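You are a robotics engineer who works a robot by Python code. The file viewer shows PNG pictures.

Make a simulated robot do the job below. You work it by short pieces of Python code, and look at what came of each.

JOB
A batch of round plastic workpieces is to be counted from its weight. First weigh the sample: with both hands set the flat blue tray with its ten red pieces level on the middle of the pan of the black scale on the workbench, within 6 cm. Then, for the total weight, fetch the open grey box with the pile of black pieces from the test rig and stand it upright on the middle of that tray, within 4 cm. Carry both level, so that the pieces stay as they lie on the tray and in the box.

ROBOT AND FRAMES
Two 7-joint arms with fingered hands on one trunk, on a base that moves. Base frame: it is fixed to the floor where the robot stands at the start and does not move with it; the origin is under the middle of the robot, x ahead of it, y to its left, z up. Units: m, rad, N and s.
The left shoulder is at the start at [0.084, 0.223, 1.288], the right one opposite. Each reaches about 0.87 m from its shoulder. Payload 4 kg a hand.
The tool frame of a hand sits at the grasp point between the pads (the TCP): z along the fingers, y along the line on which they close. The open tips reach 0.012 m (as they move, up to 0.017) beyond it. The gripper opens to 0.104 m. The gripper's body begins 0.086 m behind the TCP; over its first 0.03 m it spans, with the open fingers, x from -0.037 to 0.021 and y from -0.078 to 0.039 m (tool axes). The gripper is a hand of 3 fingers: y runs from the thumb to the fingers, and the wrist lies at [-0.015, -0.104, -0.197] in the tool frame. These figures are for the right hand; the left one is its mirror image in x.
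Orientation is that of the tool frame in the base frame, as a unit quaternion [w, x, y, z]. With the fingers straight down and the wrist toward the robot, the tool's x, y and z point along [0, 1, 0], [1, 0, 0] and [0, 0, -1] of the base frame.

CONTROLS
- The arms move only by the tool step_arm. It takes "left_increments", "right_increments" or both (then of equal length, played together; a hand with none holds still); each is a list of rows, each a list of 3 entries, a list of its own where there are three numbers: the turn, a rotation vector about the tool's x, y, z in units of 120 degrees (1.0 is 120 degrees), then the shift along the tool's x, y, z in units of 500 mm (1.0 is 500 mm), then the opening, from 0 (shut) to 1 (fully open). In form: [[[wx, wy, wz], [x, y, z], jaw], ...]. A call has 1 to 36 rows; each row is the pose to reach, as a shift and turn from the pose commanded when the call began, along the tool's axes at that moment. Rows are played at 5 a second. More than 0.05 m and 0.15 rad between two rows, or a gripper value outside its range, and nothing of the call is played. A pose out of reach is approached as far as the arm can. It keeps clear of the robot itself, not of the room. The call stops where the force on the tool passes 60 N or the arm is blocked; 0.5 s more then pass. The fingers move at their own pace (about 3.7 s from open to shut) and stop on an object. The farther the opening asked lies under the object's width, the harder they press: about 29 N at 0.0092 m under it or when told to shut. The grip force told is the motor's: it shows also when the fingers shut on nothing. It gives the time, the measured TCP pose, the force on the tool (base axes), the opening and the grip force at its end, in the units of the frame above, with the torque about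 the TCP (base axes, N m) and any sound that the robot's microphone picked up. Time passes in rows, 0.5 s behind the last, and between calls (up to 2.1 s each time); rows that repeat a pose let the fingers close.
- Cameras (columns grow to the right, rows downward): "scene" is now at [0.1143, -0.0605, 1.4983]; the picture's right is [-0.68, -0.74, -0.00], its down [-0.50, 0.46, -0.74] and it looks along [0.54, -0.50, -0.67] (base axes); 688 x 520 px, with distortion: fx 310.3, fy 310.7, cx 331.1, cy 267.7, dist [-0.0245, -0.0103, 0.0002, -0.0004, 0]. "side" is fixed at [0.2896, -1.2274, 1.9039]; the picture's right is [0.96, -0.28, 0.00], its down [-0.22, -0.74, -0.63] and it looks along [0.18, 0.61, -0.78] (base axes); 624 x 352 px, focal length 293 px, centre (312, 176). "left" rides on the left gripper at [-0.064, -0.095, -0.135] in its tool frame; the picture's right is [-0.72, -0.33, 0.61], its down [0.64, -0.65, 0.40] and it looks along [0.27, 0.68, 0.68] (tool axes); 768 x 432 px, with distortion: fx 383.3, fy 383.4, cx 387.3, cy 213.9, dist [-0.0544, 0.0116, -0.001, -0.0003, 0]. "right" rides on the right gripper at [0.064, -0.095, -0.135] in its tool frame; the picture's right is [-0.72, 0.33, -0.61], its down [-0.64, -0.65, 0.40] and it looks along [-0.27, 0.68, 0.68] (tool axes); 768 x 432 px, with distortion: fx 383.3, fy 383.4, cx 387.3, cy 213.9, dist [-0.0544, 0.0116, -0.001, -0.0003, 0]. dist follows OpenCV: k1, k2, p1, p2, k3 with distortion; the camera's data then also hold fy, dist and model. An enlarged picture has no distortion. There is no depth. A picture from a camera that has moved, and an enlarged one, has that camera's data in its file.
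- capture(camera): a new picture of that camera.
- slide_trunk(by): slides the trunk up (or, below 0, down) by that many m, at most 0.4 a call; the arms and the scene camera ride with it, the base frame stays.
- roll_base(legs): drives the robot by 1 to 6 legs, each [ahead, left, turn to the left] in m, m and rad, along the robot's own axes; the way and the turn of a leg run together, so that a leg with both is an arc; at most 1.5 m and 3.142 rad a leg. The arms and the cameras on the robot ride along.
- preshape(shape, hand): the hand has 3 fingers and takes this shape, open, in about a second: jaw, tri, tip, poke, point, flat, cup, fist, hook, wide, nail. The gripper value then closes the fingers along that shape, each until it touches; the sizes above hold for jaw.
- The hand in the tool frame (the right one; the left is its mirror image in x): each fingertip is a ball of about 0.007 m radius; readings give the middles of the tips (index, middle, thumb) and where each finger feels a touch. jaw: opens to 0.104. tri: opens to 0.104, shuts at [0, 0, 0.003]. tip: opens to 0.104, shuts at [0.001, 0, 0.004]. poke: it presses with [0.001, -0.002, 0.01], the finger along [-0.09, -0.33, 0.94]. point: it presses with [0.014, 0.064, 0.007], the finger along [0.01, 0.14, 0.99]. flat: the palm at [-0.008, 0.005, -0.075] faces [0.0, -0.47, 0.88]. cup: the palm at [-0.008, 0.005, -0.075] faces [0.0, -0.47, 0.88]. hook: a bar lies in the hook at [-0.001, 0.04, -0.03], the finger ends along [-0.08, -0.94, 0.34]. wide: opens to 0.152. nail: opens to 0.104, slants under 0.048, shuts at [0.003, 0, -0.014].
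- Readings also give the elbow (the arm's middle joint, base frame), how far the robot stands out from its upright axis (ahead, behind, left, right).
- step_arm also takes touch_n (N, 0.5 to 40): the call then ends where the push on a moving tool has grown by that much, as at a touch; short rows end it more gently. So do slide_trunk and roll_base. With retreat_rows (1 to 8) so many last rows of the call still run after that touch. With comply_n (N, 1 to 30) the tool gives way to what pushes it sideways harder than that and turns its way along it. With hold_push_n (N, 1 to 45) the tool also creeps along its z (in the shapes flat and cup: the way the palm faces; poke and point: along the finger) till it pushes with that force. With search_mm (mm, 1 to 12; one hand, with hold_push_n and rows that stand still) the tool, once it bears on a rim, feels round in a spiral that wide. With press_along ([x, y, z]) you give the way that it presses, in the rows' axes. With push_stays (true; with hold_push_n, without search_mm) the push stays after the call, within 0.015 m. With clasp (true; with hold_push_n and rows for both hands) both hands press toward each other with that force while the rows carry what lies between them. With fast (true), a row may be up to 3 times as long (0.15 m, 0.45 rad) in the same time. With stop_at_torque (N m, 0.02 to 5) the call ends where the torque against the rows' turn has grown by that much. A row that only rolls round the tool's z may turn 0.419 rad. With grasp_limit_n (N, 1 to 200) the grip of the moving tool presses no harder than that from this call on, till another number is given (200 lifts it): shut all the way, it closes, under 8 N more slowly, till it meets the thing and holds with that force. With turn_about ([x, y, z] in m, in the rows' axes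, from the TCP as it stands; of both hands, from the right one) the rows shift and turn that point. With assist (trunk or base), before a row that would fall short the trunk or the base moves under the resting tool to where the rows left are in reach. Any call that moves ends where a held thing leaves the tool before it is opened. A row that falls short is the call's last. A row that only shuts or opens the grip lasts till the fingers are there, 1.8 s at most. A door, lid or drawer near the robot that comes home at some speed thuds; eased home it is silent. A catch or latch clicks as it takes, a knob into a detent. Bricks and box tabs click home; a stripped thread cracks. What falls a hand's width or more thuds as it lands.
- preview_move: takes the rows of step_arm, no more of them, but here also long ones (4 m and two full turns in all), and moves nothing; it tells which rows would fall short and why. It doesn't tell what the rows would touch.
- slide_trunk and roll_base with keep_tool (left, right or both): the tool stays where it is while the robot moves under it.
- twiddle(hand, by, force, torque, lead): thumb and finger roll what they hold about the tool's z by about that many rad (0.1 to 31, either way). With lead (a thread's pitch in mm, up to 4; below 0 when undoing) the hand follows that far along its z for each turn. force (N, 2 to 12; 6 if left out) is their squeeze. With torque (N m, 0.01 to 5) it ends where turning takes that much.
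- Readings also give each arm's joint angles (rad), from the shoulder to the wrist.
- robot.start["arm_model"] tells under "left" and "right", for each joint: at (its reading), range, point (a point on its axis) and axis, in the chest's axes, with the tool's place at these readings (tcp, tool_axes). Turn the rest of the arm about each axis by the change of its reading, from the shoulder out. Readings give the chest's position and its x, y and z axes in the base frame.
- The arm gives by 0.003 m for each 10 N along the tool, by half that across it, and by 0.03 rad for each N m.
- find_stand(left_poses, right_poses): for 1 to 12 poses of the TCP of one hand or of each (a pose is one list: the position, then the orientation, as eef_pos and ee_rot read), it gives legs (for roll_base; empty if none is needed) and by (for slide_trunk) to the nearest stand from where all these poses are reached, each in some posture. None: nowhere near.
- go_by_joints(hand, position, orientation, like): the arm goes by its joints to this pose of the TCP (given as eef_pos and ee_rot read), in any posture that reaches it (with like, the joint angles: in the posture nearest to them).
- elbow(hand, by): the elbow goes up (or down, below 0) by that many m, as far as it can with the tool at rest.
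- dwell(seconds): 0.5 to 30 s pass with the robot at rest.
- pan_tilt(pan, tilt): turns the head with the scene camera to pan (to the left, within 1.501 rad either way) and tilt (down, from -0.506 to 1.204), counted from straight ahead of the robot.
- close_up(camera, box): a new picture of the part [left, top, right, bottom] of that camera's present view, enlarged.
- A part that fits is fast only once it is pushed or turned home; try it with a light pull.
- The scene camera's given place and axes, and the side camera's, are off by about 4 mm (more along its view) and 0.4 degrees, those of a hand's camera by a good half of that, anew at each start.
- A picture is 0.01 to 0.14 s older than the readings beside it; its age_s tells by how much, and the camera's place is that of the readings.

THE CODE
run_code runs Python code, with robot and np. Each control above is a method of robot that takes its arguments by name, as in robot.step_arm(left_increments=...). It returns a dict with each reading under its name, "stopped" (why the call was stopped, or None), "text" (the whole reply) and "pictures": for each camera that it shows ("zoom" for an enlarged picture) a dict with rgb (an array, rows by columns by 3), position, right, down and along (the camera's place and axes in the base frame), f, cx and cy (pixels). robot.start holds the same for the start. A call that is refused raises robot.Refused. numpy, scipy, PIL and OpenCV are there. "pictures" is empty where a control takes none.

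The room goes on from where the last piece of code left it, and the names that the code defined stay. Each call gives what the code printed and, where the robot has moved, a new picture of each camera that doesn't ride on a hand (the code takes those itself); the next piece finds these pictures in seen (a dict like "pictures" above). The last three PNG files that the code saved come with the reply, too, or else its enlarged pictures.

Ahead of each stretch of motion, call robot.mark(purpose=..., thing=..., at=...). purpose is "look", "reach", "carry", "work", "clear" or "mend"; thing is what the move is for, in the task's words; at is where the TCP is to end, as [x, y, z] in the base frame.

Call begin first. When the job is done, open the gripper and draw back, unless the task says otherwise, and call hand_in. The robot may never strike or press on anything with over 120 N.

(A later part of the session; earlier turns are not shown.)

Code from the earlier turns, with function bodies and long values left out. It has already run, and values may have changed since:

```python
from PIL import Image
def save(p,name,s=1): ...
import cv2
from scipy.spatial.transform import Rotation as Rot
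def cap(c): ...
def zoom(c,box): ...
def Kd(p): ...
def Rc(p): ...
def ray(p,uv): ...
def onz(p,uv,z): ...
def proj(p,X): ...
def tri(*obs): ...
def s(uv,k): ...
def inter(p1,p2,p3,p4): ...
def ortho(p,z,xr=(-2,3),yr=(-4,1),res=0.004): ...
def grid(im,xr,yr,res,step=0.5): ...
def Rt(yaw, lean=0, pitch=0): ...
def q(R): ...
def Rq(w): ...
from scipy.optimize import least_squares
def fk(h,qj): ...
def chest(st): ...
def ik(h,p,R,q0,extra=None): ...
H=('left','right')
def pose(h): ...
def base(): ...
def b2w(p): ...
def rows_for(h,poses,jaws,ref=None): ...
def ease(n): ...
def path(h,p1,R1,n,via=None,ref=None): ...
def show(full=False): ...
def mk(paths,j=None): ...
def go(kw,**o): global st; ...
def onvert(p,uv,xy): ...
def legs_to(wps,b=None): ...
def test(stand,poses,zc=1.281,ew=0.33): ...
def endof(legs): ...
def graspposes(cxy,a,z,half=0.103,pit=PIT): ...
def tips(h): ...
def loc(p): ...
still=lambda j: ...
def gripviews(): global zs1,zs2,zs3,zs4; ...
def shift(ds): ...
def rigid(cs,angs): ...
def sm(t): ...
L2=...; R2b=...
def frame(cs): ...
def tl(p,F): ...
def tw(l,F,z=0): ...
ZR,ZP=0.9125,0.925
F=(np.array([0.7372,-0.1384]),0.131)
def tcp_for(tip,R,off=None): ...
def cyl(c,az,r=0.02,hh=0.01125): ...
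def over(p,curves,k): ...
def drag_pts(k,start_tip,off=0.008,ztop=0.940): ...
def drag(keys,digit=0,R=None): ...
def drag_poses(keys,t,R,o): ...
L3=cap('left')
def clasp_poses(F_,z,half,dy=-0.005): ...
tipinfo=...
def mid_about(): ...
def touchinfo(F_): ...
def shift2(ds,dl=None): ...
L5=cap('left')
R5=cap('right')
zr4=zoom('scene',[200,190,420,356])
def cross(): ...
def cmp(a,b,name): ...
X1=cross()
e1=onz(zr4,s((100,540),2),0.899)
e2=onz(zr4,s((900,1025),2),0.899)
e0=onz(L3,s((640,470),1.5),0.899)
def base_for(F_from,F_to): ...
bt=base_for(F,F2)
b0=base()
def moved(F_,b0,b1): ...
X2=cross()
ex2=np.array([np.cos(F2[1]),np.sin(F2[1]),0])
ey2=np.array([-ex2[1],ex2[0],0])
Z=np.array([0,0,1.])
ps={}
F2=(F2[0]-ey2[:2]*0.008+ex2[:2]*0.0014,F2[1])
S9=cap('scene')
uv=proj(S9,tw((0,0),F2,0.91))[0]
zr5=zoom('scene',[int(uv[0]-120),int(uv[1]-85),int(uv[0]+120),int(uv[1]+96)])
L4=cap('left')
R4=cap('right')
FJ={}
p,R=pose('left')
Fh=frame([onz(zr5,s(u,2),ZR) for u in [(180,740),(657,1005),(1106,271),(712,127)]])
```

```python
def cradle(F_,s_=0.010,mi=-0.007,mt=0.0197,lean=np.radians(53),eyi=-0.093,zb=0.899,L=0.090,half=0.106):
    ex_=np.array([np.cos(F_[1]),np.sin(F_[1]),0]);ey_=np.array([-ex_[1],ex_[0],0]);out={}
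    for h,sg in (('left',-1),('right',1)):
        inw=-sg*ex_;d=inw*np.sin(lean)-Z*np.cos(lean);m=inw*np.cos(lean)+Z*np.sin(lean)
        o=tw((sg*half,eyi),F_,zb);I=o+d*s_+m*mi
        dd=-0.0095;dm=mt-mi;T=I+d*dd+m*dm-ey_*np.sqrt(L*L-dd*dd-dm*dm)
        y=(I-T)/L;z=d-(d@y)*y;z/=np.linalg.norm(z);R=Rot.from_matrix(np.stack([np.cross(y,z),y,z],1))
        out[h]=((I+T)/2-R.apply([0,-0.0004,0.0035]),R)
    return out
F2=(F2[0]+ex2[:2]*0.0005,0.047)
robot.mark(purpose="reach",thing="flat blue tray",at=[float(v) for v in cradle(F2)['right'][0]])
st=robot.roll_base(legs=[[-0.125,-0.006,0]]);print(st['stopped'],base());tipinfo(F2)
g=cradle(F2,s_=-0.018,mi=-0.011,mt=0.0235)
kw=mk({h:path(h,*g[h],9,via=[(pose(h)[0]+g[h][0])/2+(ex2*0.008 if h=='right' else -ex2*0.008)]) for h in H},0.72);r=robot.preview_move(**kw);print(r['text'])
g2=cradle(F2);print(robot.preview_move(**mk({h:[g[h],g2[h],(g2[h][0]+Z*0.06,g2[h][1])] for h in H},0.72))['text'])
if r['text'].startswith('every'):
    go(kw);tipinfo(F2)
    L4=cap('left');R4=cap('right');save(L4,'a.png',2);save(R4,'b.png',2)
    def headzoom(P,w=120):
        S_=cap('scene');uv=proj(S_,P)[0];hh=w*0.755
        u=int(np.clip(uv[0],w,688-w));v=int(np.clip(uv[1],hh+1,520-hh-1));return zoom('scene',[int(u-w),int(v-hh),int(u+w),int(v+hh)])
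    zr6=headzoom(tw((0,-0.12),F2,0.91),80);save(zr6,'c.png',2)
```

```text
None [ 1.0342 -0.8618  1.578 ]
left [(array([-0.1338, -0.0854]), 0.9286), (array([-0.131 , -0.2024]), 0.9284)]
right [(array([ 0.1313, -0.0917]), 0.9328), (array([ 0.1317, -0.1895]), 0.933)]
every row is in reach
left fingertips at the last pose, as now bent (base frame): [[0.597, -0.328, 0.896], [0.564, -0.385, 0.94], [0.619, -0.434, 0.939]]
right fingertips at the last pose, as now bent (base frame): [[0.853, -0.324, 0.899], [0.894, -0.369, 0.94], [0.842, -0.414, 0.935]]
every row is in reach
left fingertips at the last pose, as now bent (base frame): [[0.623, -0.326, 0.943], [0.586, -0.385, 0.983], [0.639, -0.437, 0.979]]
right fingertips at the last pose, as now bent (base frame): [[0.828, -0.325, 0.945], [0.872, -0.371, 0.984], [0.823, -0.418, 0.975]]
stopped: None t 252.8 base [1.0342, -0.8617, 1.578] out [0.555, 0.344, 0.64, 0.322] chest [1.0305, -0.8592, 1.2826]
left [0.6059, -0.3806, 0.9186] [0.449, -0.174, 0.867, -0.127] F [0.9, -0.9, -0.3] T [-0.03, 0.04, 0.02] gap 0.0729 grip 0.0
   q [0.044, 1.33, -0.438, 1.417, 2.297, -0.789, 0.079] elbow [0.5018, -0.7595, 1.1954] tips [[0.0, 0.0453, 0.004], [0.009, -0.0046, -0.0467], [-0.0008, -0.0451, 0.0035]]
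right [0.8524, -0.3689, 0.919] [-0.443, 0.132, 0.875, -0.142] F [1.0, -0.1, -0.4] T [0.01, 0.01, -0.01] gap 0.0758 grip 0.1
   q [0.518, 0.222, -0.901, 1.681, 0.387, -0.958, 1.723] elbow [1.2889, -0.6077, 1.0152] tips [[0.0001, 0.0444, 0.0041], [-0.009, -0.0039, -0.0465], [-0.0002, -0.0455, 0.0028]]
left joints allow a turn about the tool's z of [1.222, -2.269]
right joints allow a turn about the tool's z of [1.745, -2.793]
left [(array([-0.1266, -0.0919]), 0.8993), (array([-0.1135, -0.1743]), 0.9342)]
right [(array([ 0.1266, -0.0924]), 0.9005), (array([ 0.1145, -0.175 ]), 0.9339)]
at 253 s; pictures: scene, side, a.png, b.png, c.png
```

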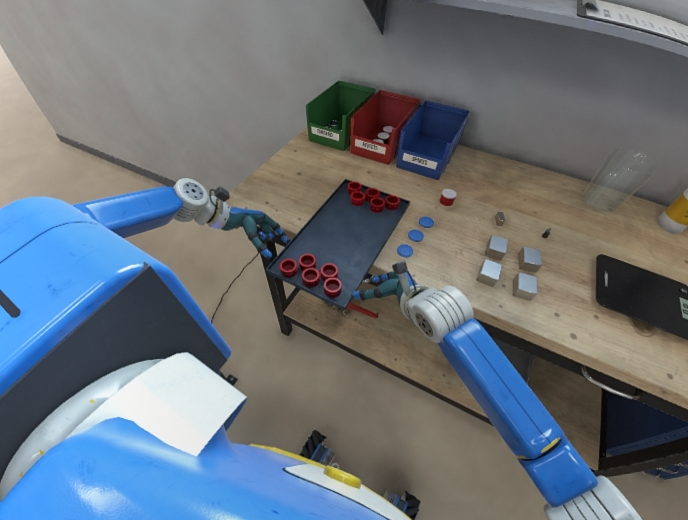

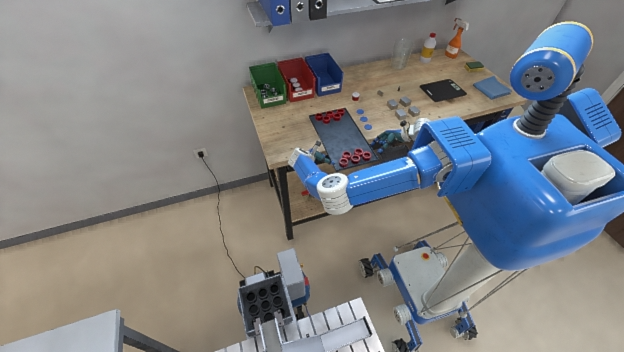

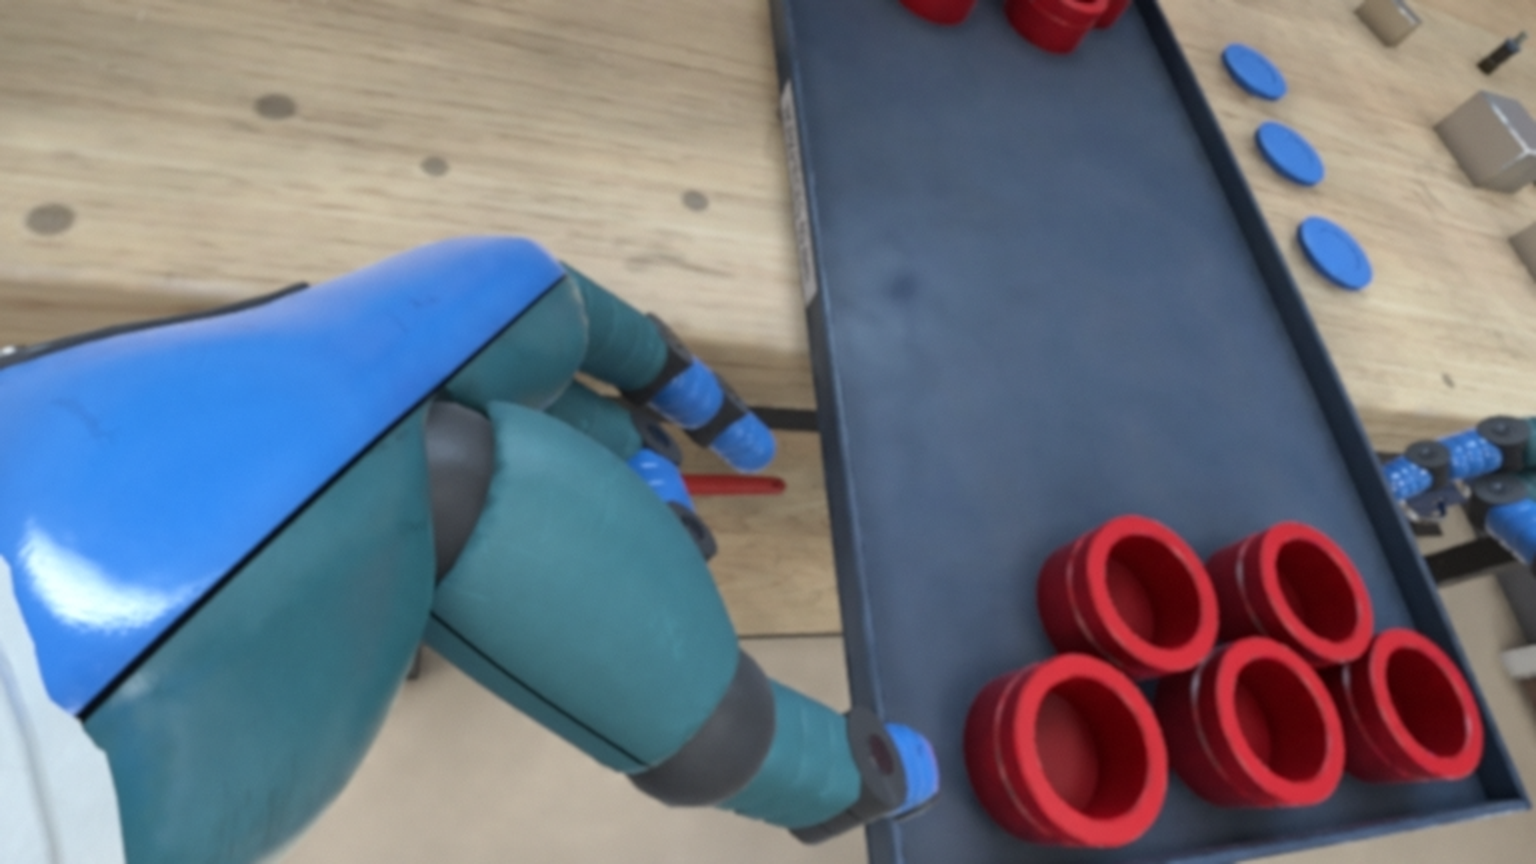

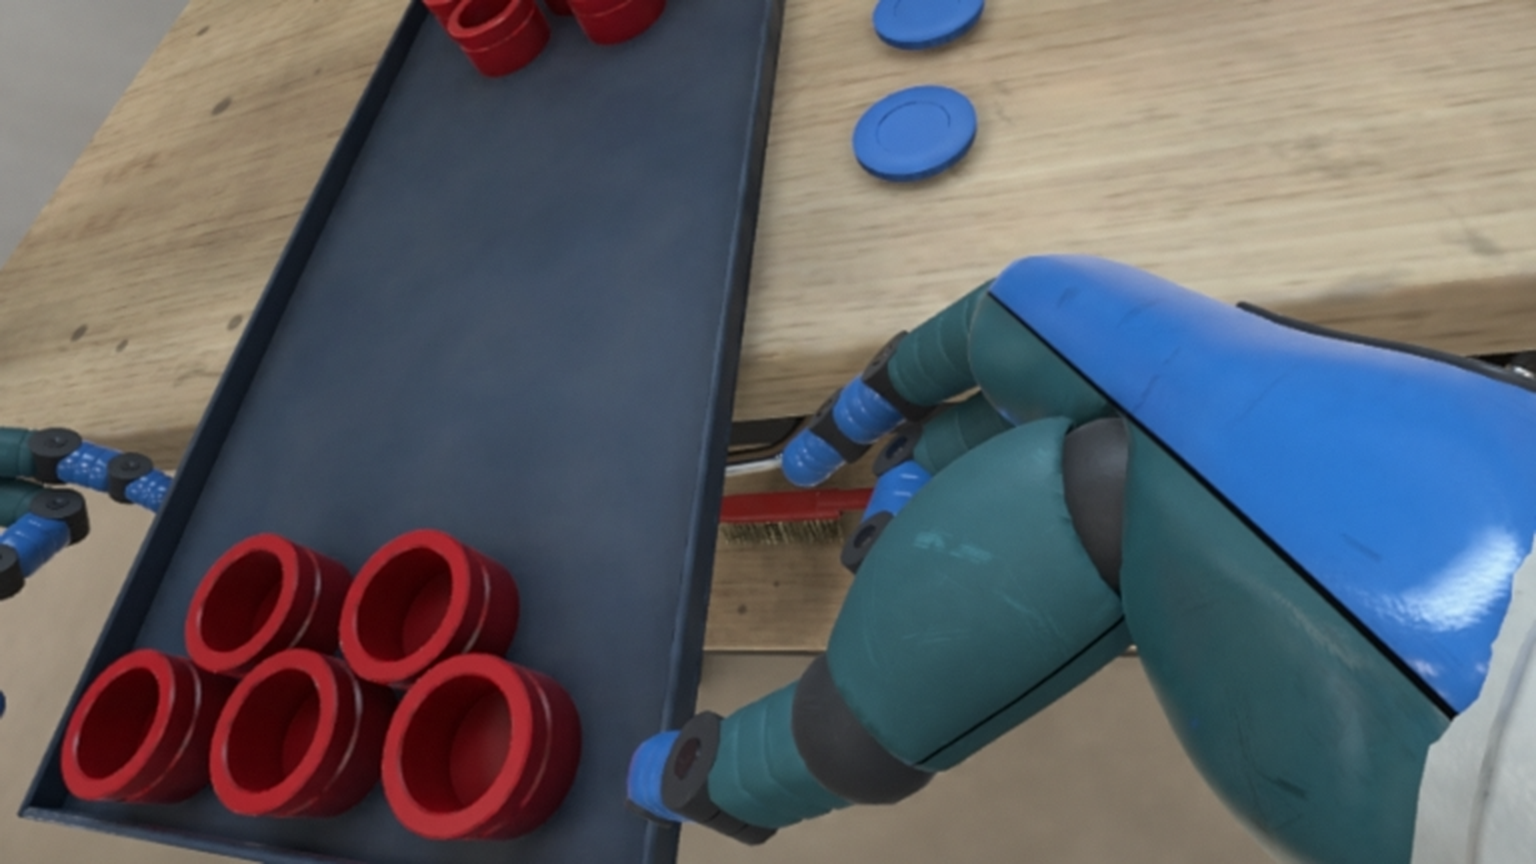

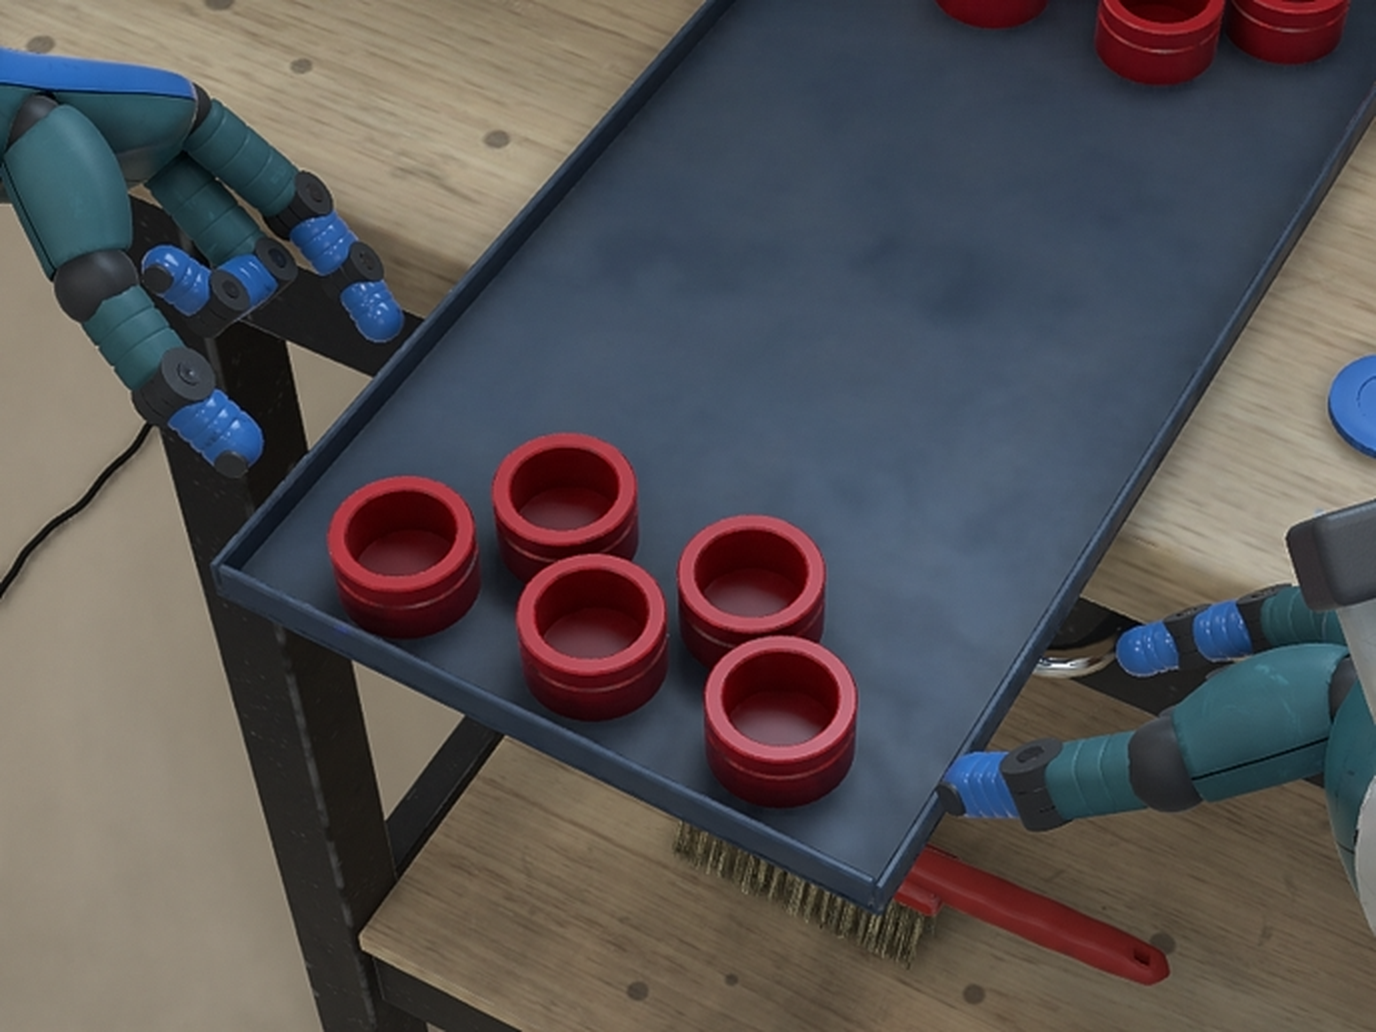

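```python
a=np.array([tl(onz(L4,s(u,2),0.899),F2) for u in [(806,320),(829,500),(868,860)]]);b=np.array([tl(onz(R4,s(u,2),0.899),F2) for u in [(745,300),(722,500),(676,860)]])
print(a,b,'label',tl(onz(L4,s((818,290),2),0.911),F2))
for u,v in [((1090,750),(116,726)),((1272,722),(275,733)),((1425,706),(460,747))]:
    X,e=tri((L4,s(u,2)),(R4,s(v,2)));print(tl(X,F2),X[2],e)
dx=(a[1,0]+b[1,0])/2;print(dx,(b[1,0]-a[1,0])/2)
if abs(dx)<0.004:
    F2=(F2[0]+ex2[:2]*dx,F2[1])
    seq=[cradle(F2,s_=-0.018+0.029*u,mi=-0.011,mt=0.0235) for u in ease(6)]
    go(mk({h:[g_[h] for g_ in seq] for h in H}));tipinfo(F2);touchinfo(F2)
    def views():
        global L5,R5
        L5=cap('left');R5=cap('right');a1=zoom('left',[320,170,560,305]);a2=zoom('right',[250,180,490,315]);a3=zoom('left',[340,297,580,432]);a4=zoom('right',[190,297,430,432])
        Image.fromarray(np.vstack([np.hstack([L5['rgb'],R5['rgb']]),np.hstack([a1['rgb'],a2['rgb']]),np.hstack([a3['rgb'],a4['rgb']])]).astype(np.uint8)).save('a.png')
    views();zr6=headzoom(tw((0,0),F2,0.91),105);save(zr6,'c.png',2)
```

```text
[[-0.1062 -0.0473]
 [-0.1059 -0.1061]
 [-0.1069 -0.1924]] [[ 0.1046 -0.0398]
 [ 0.1052 -0.1069]
 [ 0.1046 -0.1936]] label [-0.1065 -0.045 ]
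[-0.0597 -0.1765] 0.9225861471925626 [0.0018933691413567293, 0.0018933691413566974]
[-0.0003 -0.1742] 0.921482020043489 [0.0018363945481225659, 0.0018363945481225886]
[ 0.0587 -0.1737] 0.9226919080238069 [0.0015165210521054348, 0.0015165210521054491]
-0.0003504633349045022 0.10550257442060595
stopped: None t 254.2 base [1.0342, -0.8618, 1.578] out [0.554, 0.345, 0.617, 0.299] chest [1.0302, -0.8592, 1.2826]
left [0.6287, -0.3813, 0.9023] [0.447, -0.172, 0.869, -0.124] F [-0.2, 0.1, 0.2] T [-0.03, -0.01, -0.02] gap 0.0729 grip 0.0
   q [0.047, 1.3, -0.468, 1.459, 2.251, -0.724, 0.108] elbow [0.5026, -0.7589, 1.1872] tips [[0.0, 0.0453, 0.004], [0.009, -0.0046, -0.0467], [-0.0008, -0.0451, 0.0035]]
right [0.8273, -0.3702, 0.9016] [-0.44, 0.133, 0.876, -0.146] F [0.0, -0.8, 0.0] T [-0.02, 0.02, -0.01] gap 0.0758 grip 0.1
   q [0.525, 0.15, -0.92, 1.585, 0.354, -0.927, 1.726] elbow [1.266, -0.6081, 1.0164] tips [[0.0001, 0.0444, 0.0041], [-0.009, -0.0039, -0.0465], [-0.0002, -0.0455, 0.0028]]
left joints allow a turn about the tool's z of [1.396, -2.443]
right joints allow a turn about the tool's z of [1.396, -2.269]
left [(array([-0.1036, -0.0936]), 0.8833), (array([-0.0904, -0.1762]), 0.9175)]
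right [(array([ 0.1018, -0.0927]), 0.8828), (array([ 0.0897, -0.175 ]), 0.9168)]
left touch []
right touch []
at 254 s; pictures: scene, side, a.png, c.png
```

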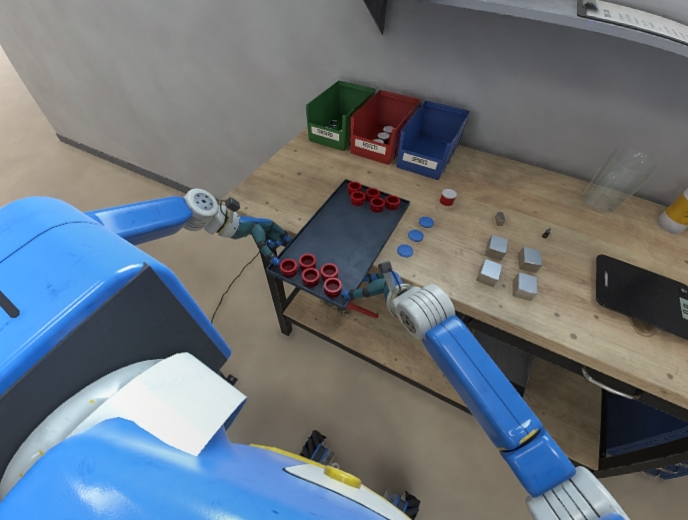

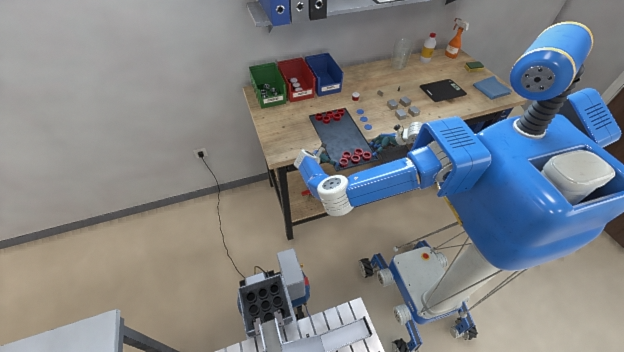

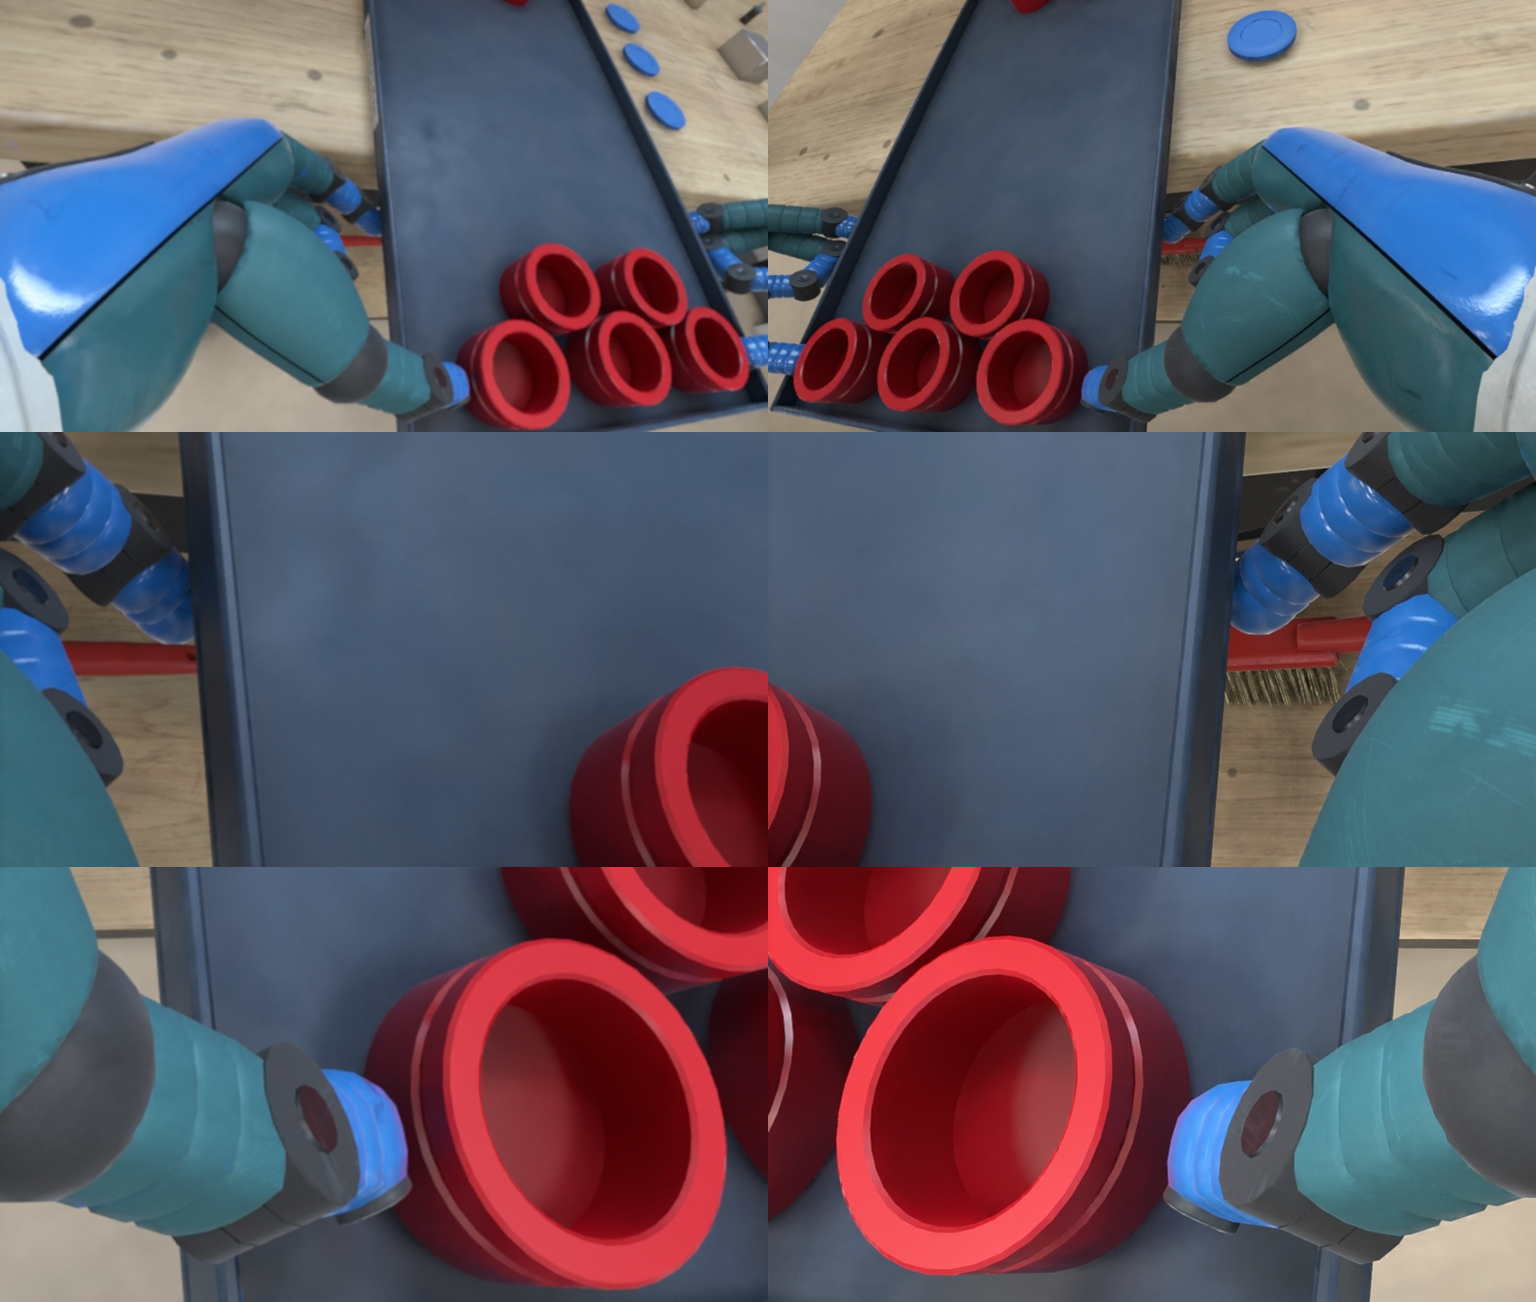

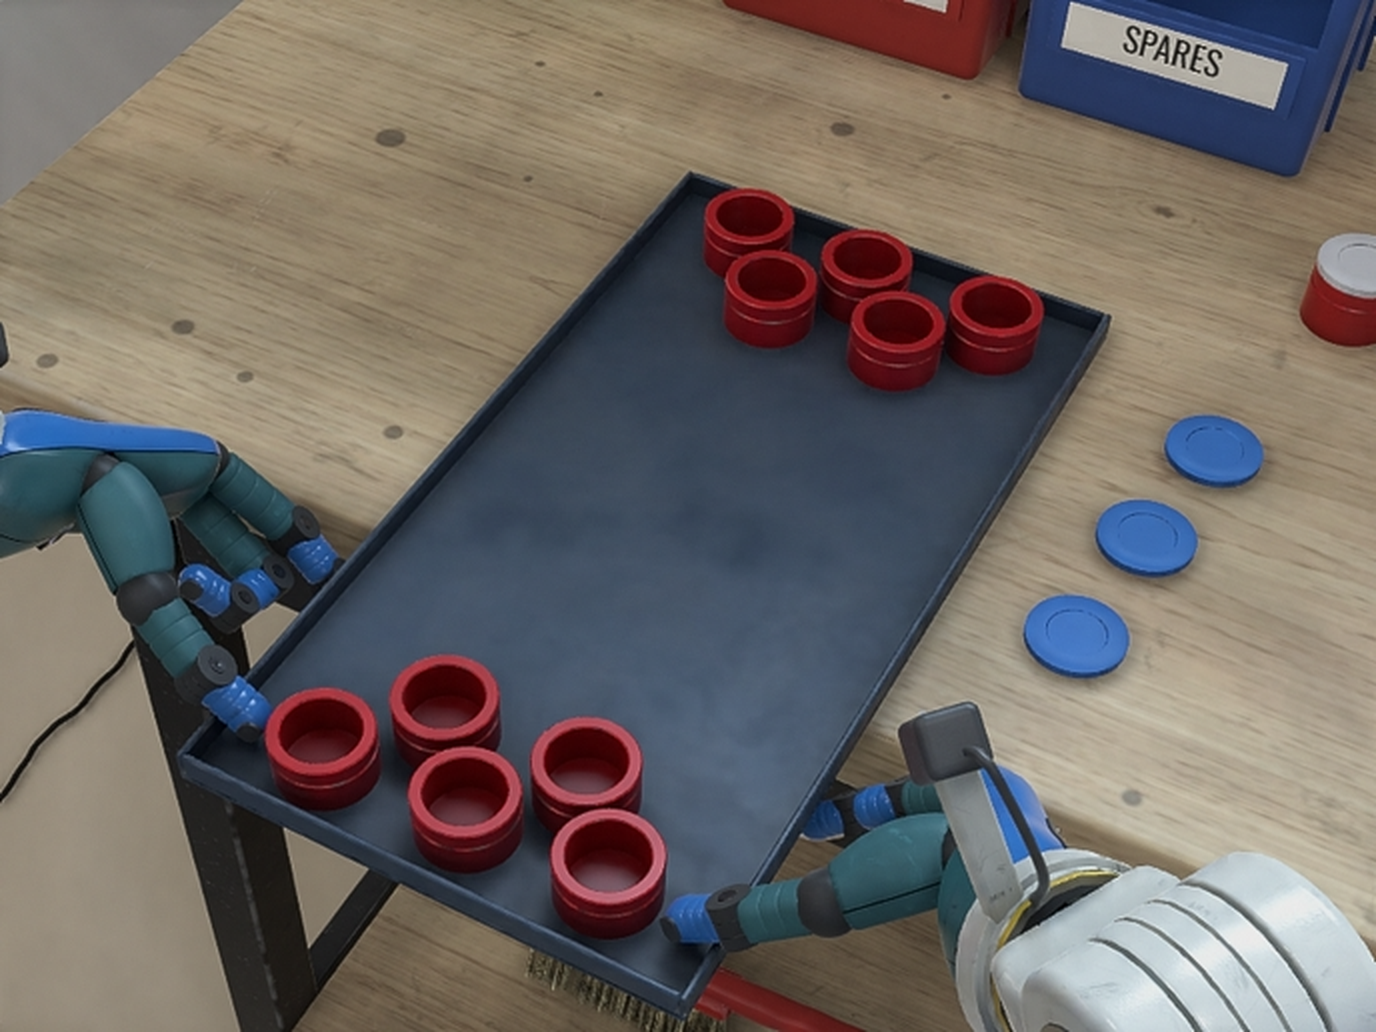

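```python
robot.mark(purpose="carry",thing="flat blue tray with ten red pieces, to the pan of the scale",at=[1.477,-0.192,0.925])
zr6_0=zr6;C0=[onz(zr6_0,s(u,2),ZR) for u in [(176,753),(686,1004),(1111,316),(691,172)]]
seq=[cradle(F2,s_=0.011+0.0015*u,mi=-0.011+0.005*u,mt=0.0235-0.006*u,zb=0.899+dz_) for u,dz_ in [(0.25,0.0005),(0.5,0.0012),(0.7,0.002),(0.85,0.003),(1,0.0045),(1,0.006),(1,0.007),(1,0.007),(1,0.007),(1,0.007)]]
go(mk({h:[g_[h] for g_ in seq] for h in H}));tipinfo(F2);touchinfo(F2)
views();zr6=headzoom(tw((0,0),F2,0.91),105);save(zr6,'c.png',2)
```

```text
stopped: None t 256.7 base [1.0342, -0.8617, 1.578] out [0.553, 0.344, 0.621, 0.311] chest [1.0308, -0.858, 1.2817]
left [0.6291, -0.3801, 0.9068] [0.452, -0.121, 0.879, -0.096] F [-1.4, -0.2, -2.2] T [-0.26, 0.01, 0.14] gap 0.0708 grip 1.2
   q [0.007, 1.257, -0.389, 1.445, 2.281, -0.759, -0.047] elbow [0.5089, -0.766, 1.1731] tips [[0.0016, 0.041, 0.004], [0.0089, -0.0027, -0.0547], [-0.0025, -0.0416, 0.0039]]
right [0.8287, -0.3718, 0.9063] [-0.448, 0.079, 0.883, -0.119] F [1.0, -0.5, -1.2] T [-0.22, -0.02, -0.12] gap 0.0737 grip 0.1
   q [0.525, 0.187, -0.942, 1.609, 0.347, -0.84, 1.656] elbow [1.2774, -0.6048, 1.0156] tips [[0.0006, 0.0446, 0.0035], [-0.009, -0.0039, -0.0465], [-0.0002, -0.0458, 0.0035]]
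left_mean force [-1.28, 0.27, -0.14]
left_touch [[-0.004, 0.0425, -0.007], None, [0.0038, -0.0402, -0.0039]]
right_mean force [1.27, 0.09, -1.62]
right_touch [[0.0063, 0.0456, -0.0057], None, [-0.0063, -0.0449, -0.0038]]
left joints allow a turn about the tool's z of [1.222, -2.443]
right joints allow a turn about the tool's z of [1.396, -2.269]
left [(array([-0.1008, -0.0951]), 0.8919), (array([-0.0918, -0.1731]), 0.9181)]
right [(array([ 0.1002, -0.0922]), 0.8922), (array([ 0.0937, -0.1789]), 0.917)]
left touch [(array([-0.1066, -0.0911]), 0.9021), None, (array([-0.1019, -0.1727]), 0.9173)]
right touch [(array([ 0.1045, -0.0887]), 0.9016), None, (array([ 0.1032, -0.1789]), 0.9162)]
at 257 s; pictures: scene, side, a.png, c.png
```

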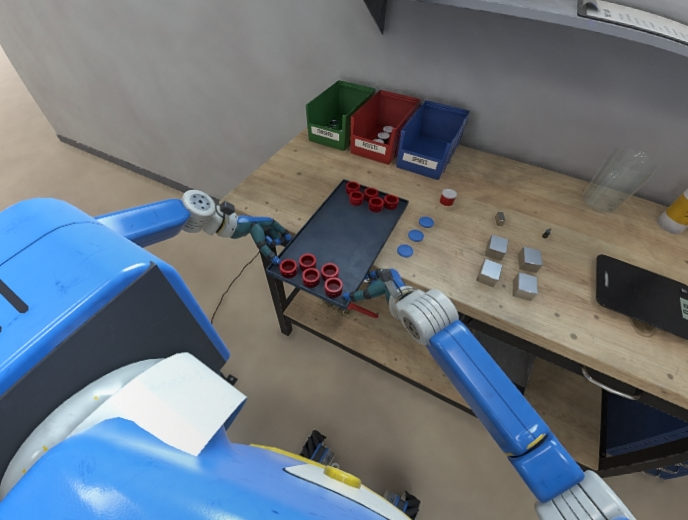

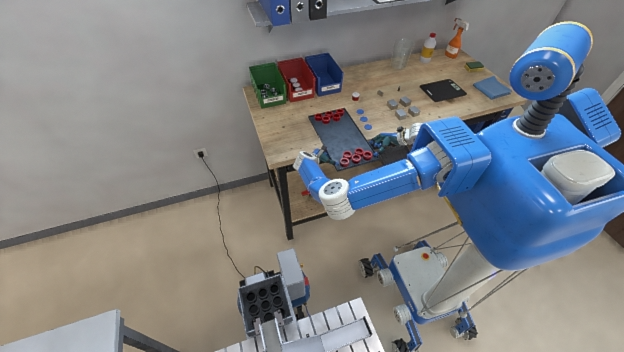

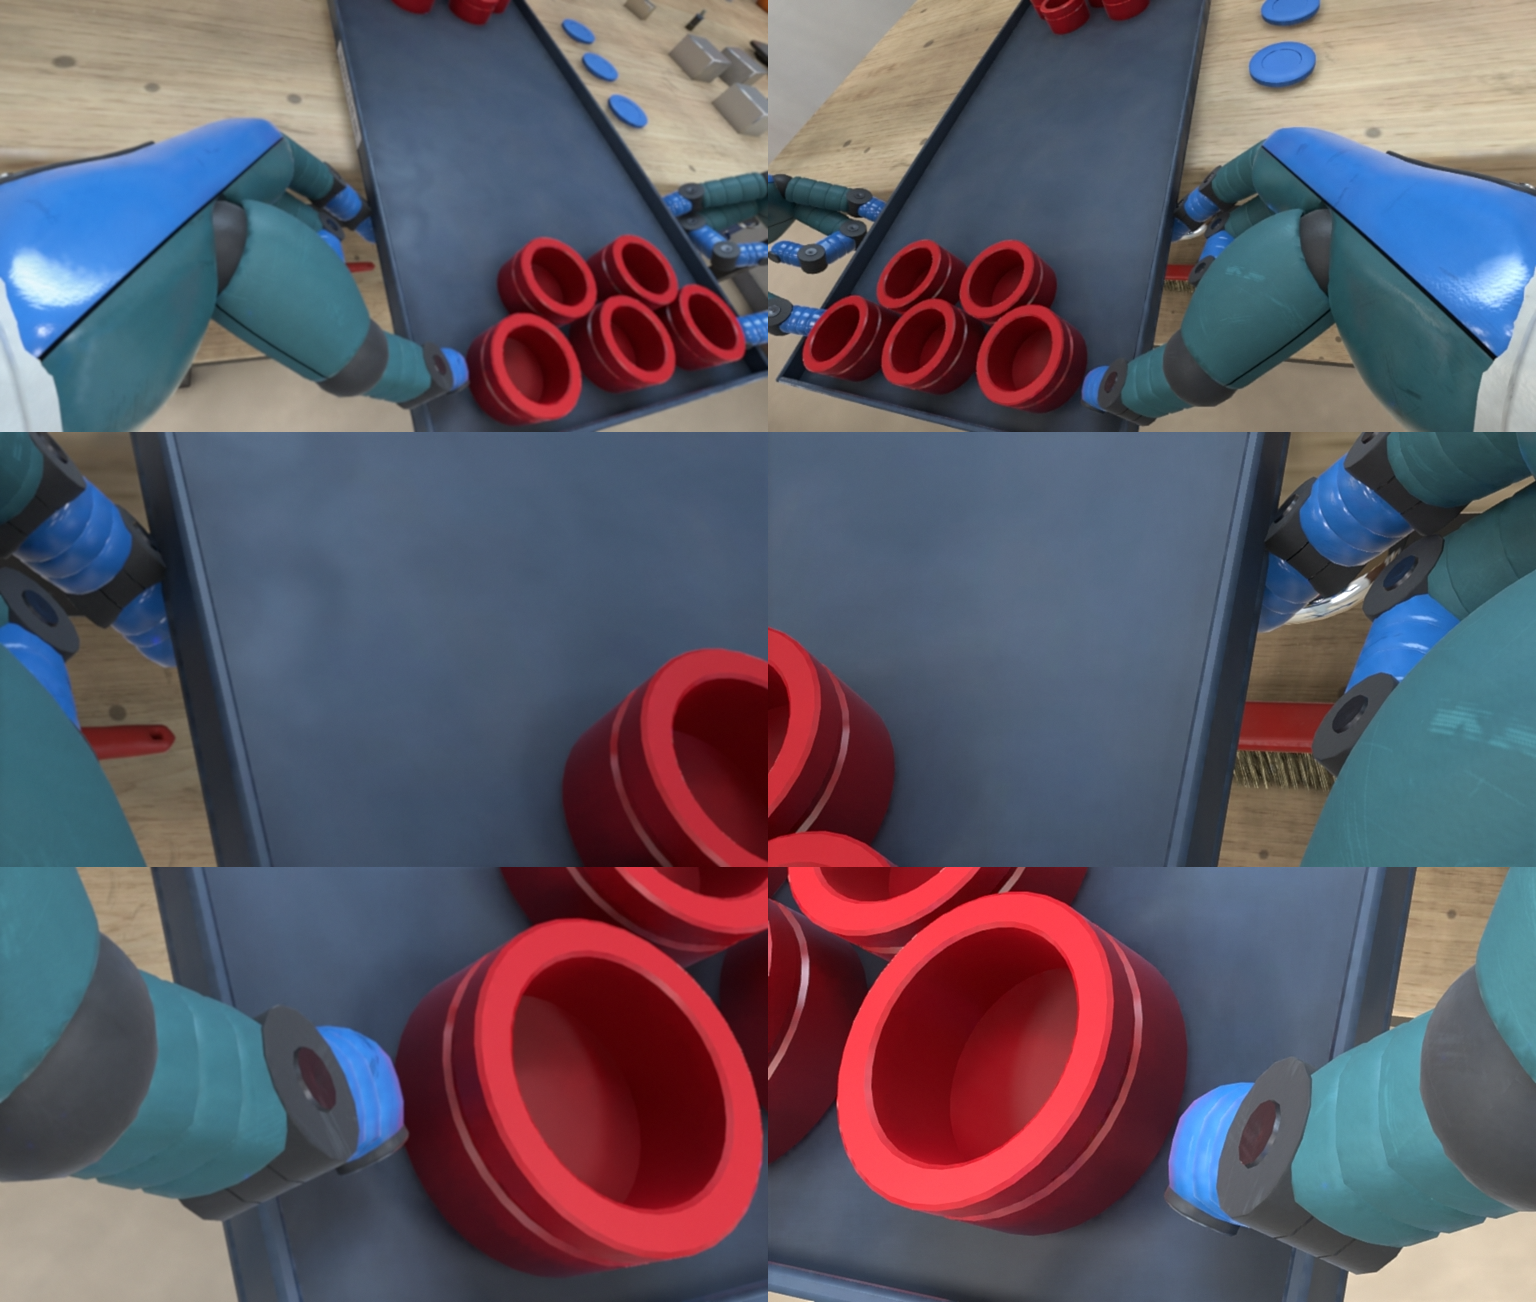

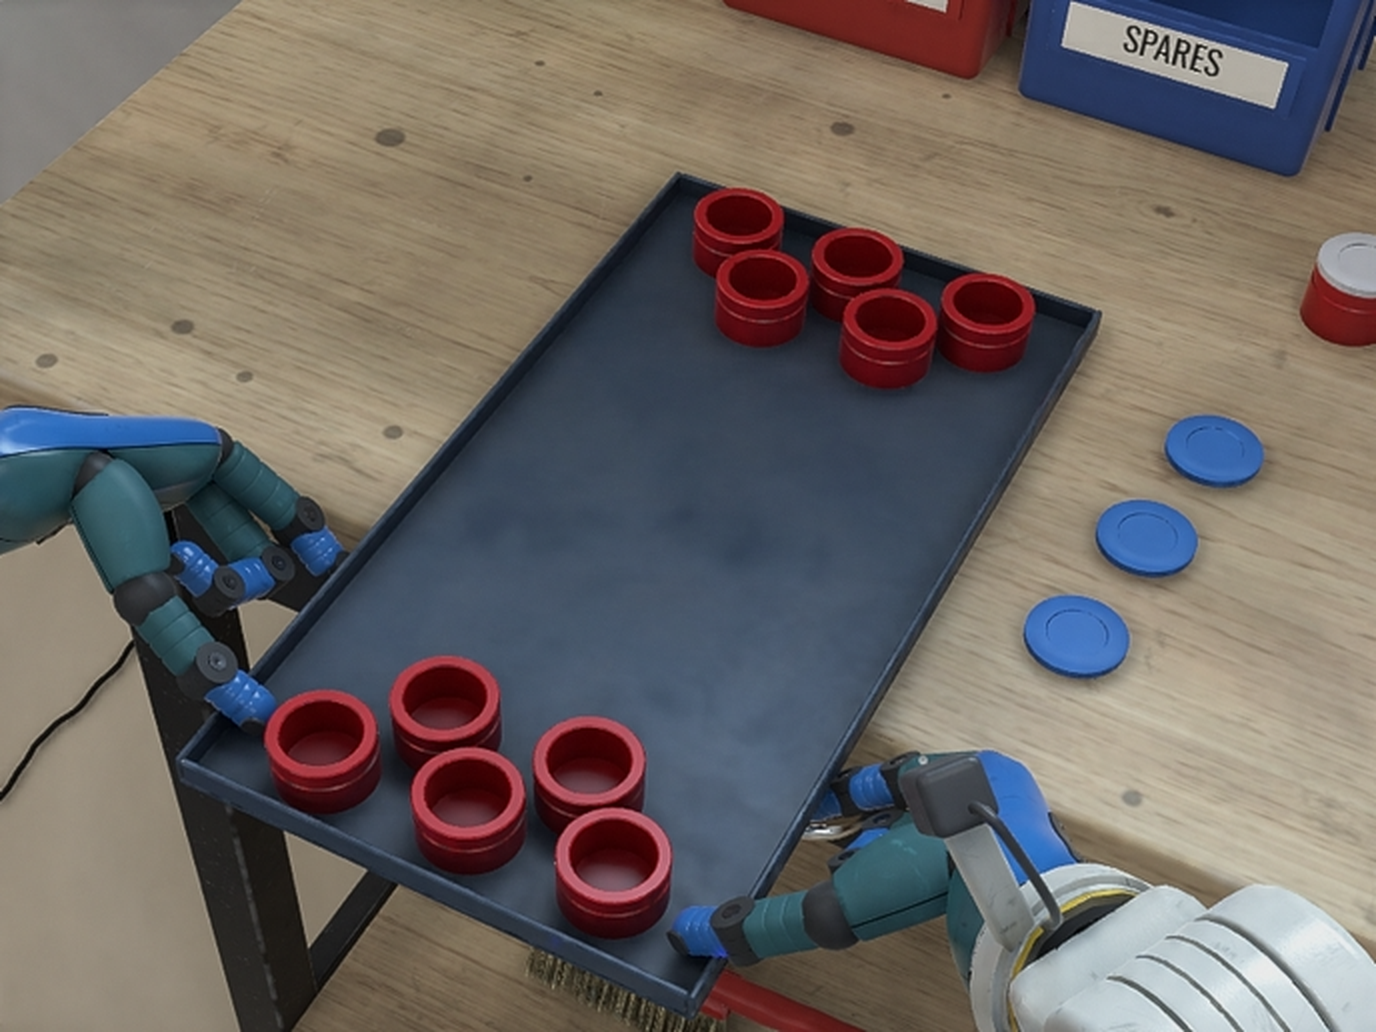

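```python
UV0=np.array([(748,221),(866,262),(995,311),(770,285),(896,327),(321,732),(465,791),(608,855),(445,697),(586,760)],float)/2
P0=np.array([onz(zr6_0,u,ZP) for u in UV0]);Cn0=np.mean(C0,0);Fh0=frame(C0)
def redimg(p):
    a=np.asarray(p['rgb']).astype(np.float32);return np.clip(a[...,0]-np.maximum(a[...,1],a[...,2])*1.6,0,255)
ref=redimg(zr6_0)
def traypose(z,guess):
    # guess: (Rot, shift) of the tray about its middle since the reference picture
    Rg_,tg=guess;Pg=Rg_.apply(P0-Cn0)+Cn0+tg;ug=proj(z,Pg);im=redimg(z)
    Hm,_=cv2.findHomography(UV0,ug);w=cv2.warpPerspective(ref,Hm,im.shape[::-1]);obs=[];ok=[]
    for u in ug:
        x,y=int(round(u[0])),int(round(u[1]));r_=26;m=22
        try:
            res=cv2.matchTemplate(im[y-r_-m:y+r_+m+1,x-r_-m:x+r_+m+1],w[y-r_:y+r_+1,x-r_:x+r_+1],cv2.TM_CCOEFF_NORMED)
            j,i=np.unravel_index(res.argmax(),res.shape);f=lambda a,b,c:0.5*(a-c)/(a-2*b+c)
            obs.append(u+[i-m+f(*res[j,i-1:i+2]),j-m+f(*res[j-1:j+2,i])]);ok.append(res.max()>0.85)
        except Exception: obs.append(u);ok.append(False)
    obs=np.array(obs);ok=np.array(ok)
    r=least_squares(lambda x:(proj(z,Rot.from_rotvec(x[:3]).apply(P0-Cn0)+Cn0+x[3:])-obs)[ok].ravel(),np.r_[Rg_.as_rotvec(),tg])
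    print('tray: n',ok.sum(),'rms',np.sqrt(np.mean(r.fun**2)).round(2),'max',np.abs(r.fun).max().round(2),'rot deg',np.degrees(r.x[:3]).round(2),'shift',r.x[3:])
    return Rot.from_rotvec(r.x[:3]),r.x[3:]
TP=traypose(zr6,(Rot.identity(),np.zeros(3)))
def rigid2(ds,rvs):
    piv=(tips('left')[0]+tips('right')[0])/2;out={h:[] for h in H}
    for d,rv in zip(ds,rvs):
        Q=Rot.from_rotvec(rv)
        for h in H:
            p,R=pose(h);out[h].append((piv+np.array(d)+Q.apply(p-piv),Q*R))
    return out
us=list(ease(6))+[1,1,1]
go(mk(rigid2([Z*0.009*u for u in us],[ex2*0.02*u for u in us])));tipinfo(F2);touchinfo(F2)
views();zr6=headzoom(tw((0,0),F2,0.91),105);save(zr6,'c.png',2);TP=traypose(zr6,(TP[0],TP[1]+Z*0.008))
```

```text
tray: n 10 rms 0.09 max 0.19 rot deg [-0.53  0.03  1.08] shift [-0.0005 -0.0019  0.0021]
stopped: None t 259.1 base [1.0342, -0.8618, 1.578] out [0.552, 0.344, 0.622, 0.31] chest [1.0307, -0.8579, 1.2817]
left [0.6292, -0.3809, 0.9146] [0.453, -0.116, 0.88, -0.088] F [-0.6, 0.4, -1.8] T [-0.28, -0.01, 0.18] gap 0.0745 grip 0.8
   q [-0.01, 1.265, -0.367, 1.464, 2.29, -0.752, -0.052] elbow [0.5068, -0.7703, 1.1793] tips [[0.0013, 0.0444, 0.0042], [0.0087, -0.0049, -0.049], [-0.0023, -0.0439, 0.0034]]
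right [0.8265, -0.3722, 0.9145] [-0.449, 0.072, 0.884, -0.11] F [0.5, -0.2, -2.2] T [-0.27, -0.05, -0.15] gap 0.0717 grip 0.8
   q [0.522, 0.188, -0.939, 1.634, 0.325, -0.853, 1.658] elbow [1.2781, -0.608, 1.0108] tips [[-0.0012, 0.0415, 0.0044], [-0.0088, -0.0042, -0.0499], [0.0023, -0.0435, 0.0032]]
left_mean force [-0.78, -0.13, -2.16]
left_touch [[-0.0041, 0.0448, -0.006], None, [0.0034, -0.0439, -0.004]]
right_mean force [0.65, -0.18, -2.32]
right_touch [[0.0045, 0.043, -0.0066], None, [-0.0044, -0.0431, -0.0062]]
left joints allow a turn about the tool's z of [1.396, -2.618]
right joints allow a turn about the tool's z of [1.396, -2.443]
left [(array([-0.1006, -0.0923]), 0.8996), (array([-0.0922, -0.1763]), 0.9258)]
right [(array([ 0.0979, -0.0957]), 0.9003), (array([ 0.0906, -0.1765]), 0.9257)]
left touch [(array([-0.1058, -0.0897]), 0.9096), None, (array([-0.1015, -0.1771]), 0.9257)]
right touch [(array([ 0.1037, -0.0918]), 0.9106), None, (array([ 0.1021, -0.177 ]), 0.9258)]
tray: n 10 rms 0.09 max 0.19 rot deg [-1.38 -0.43  1.14] shift [-0.0007 -0.004   0.0083]
at 259 s; pictures: scene, side, a.png, c.png
```

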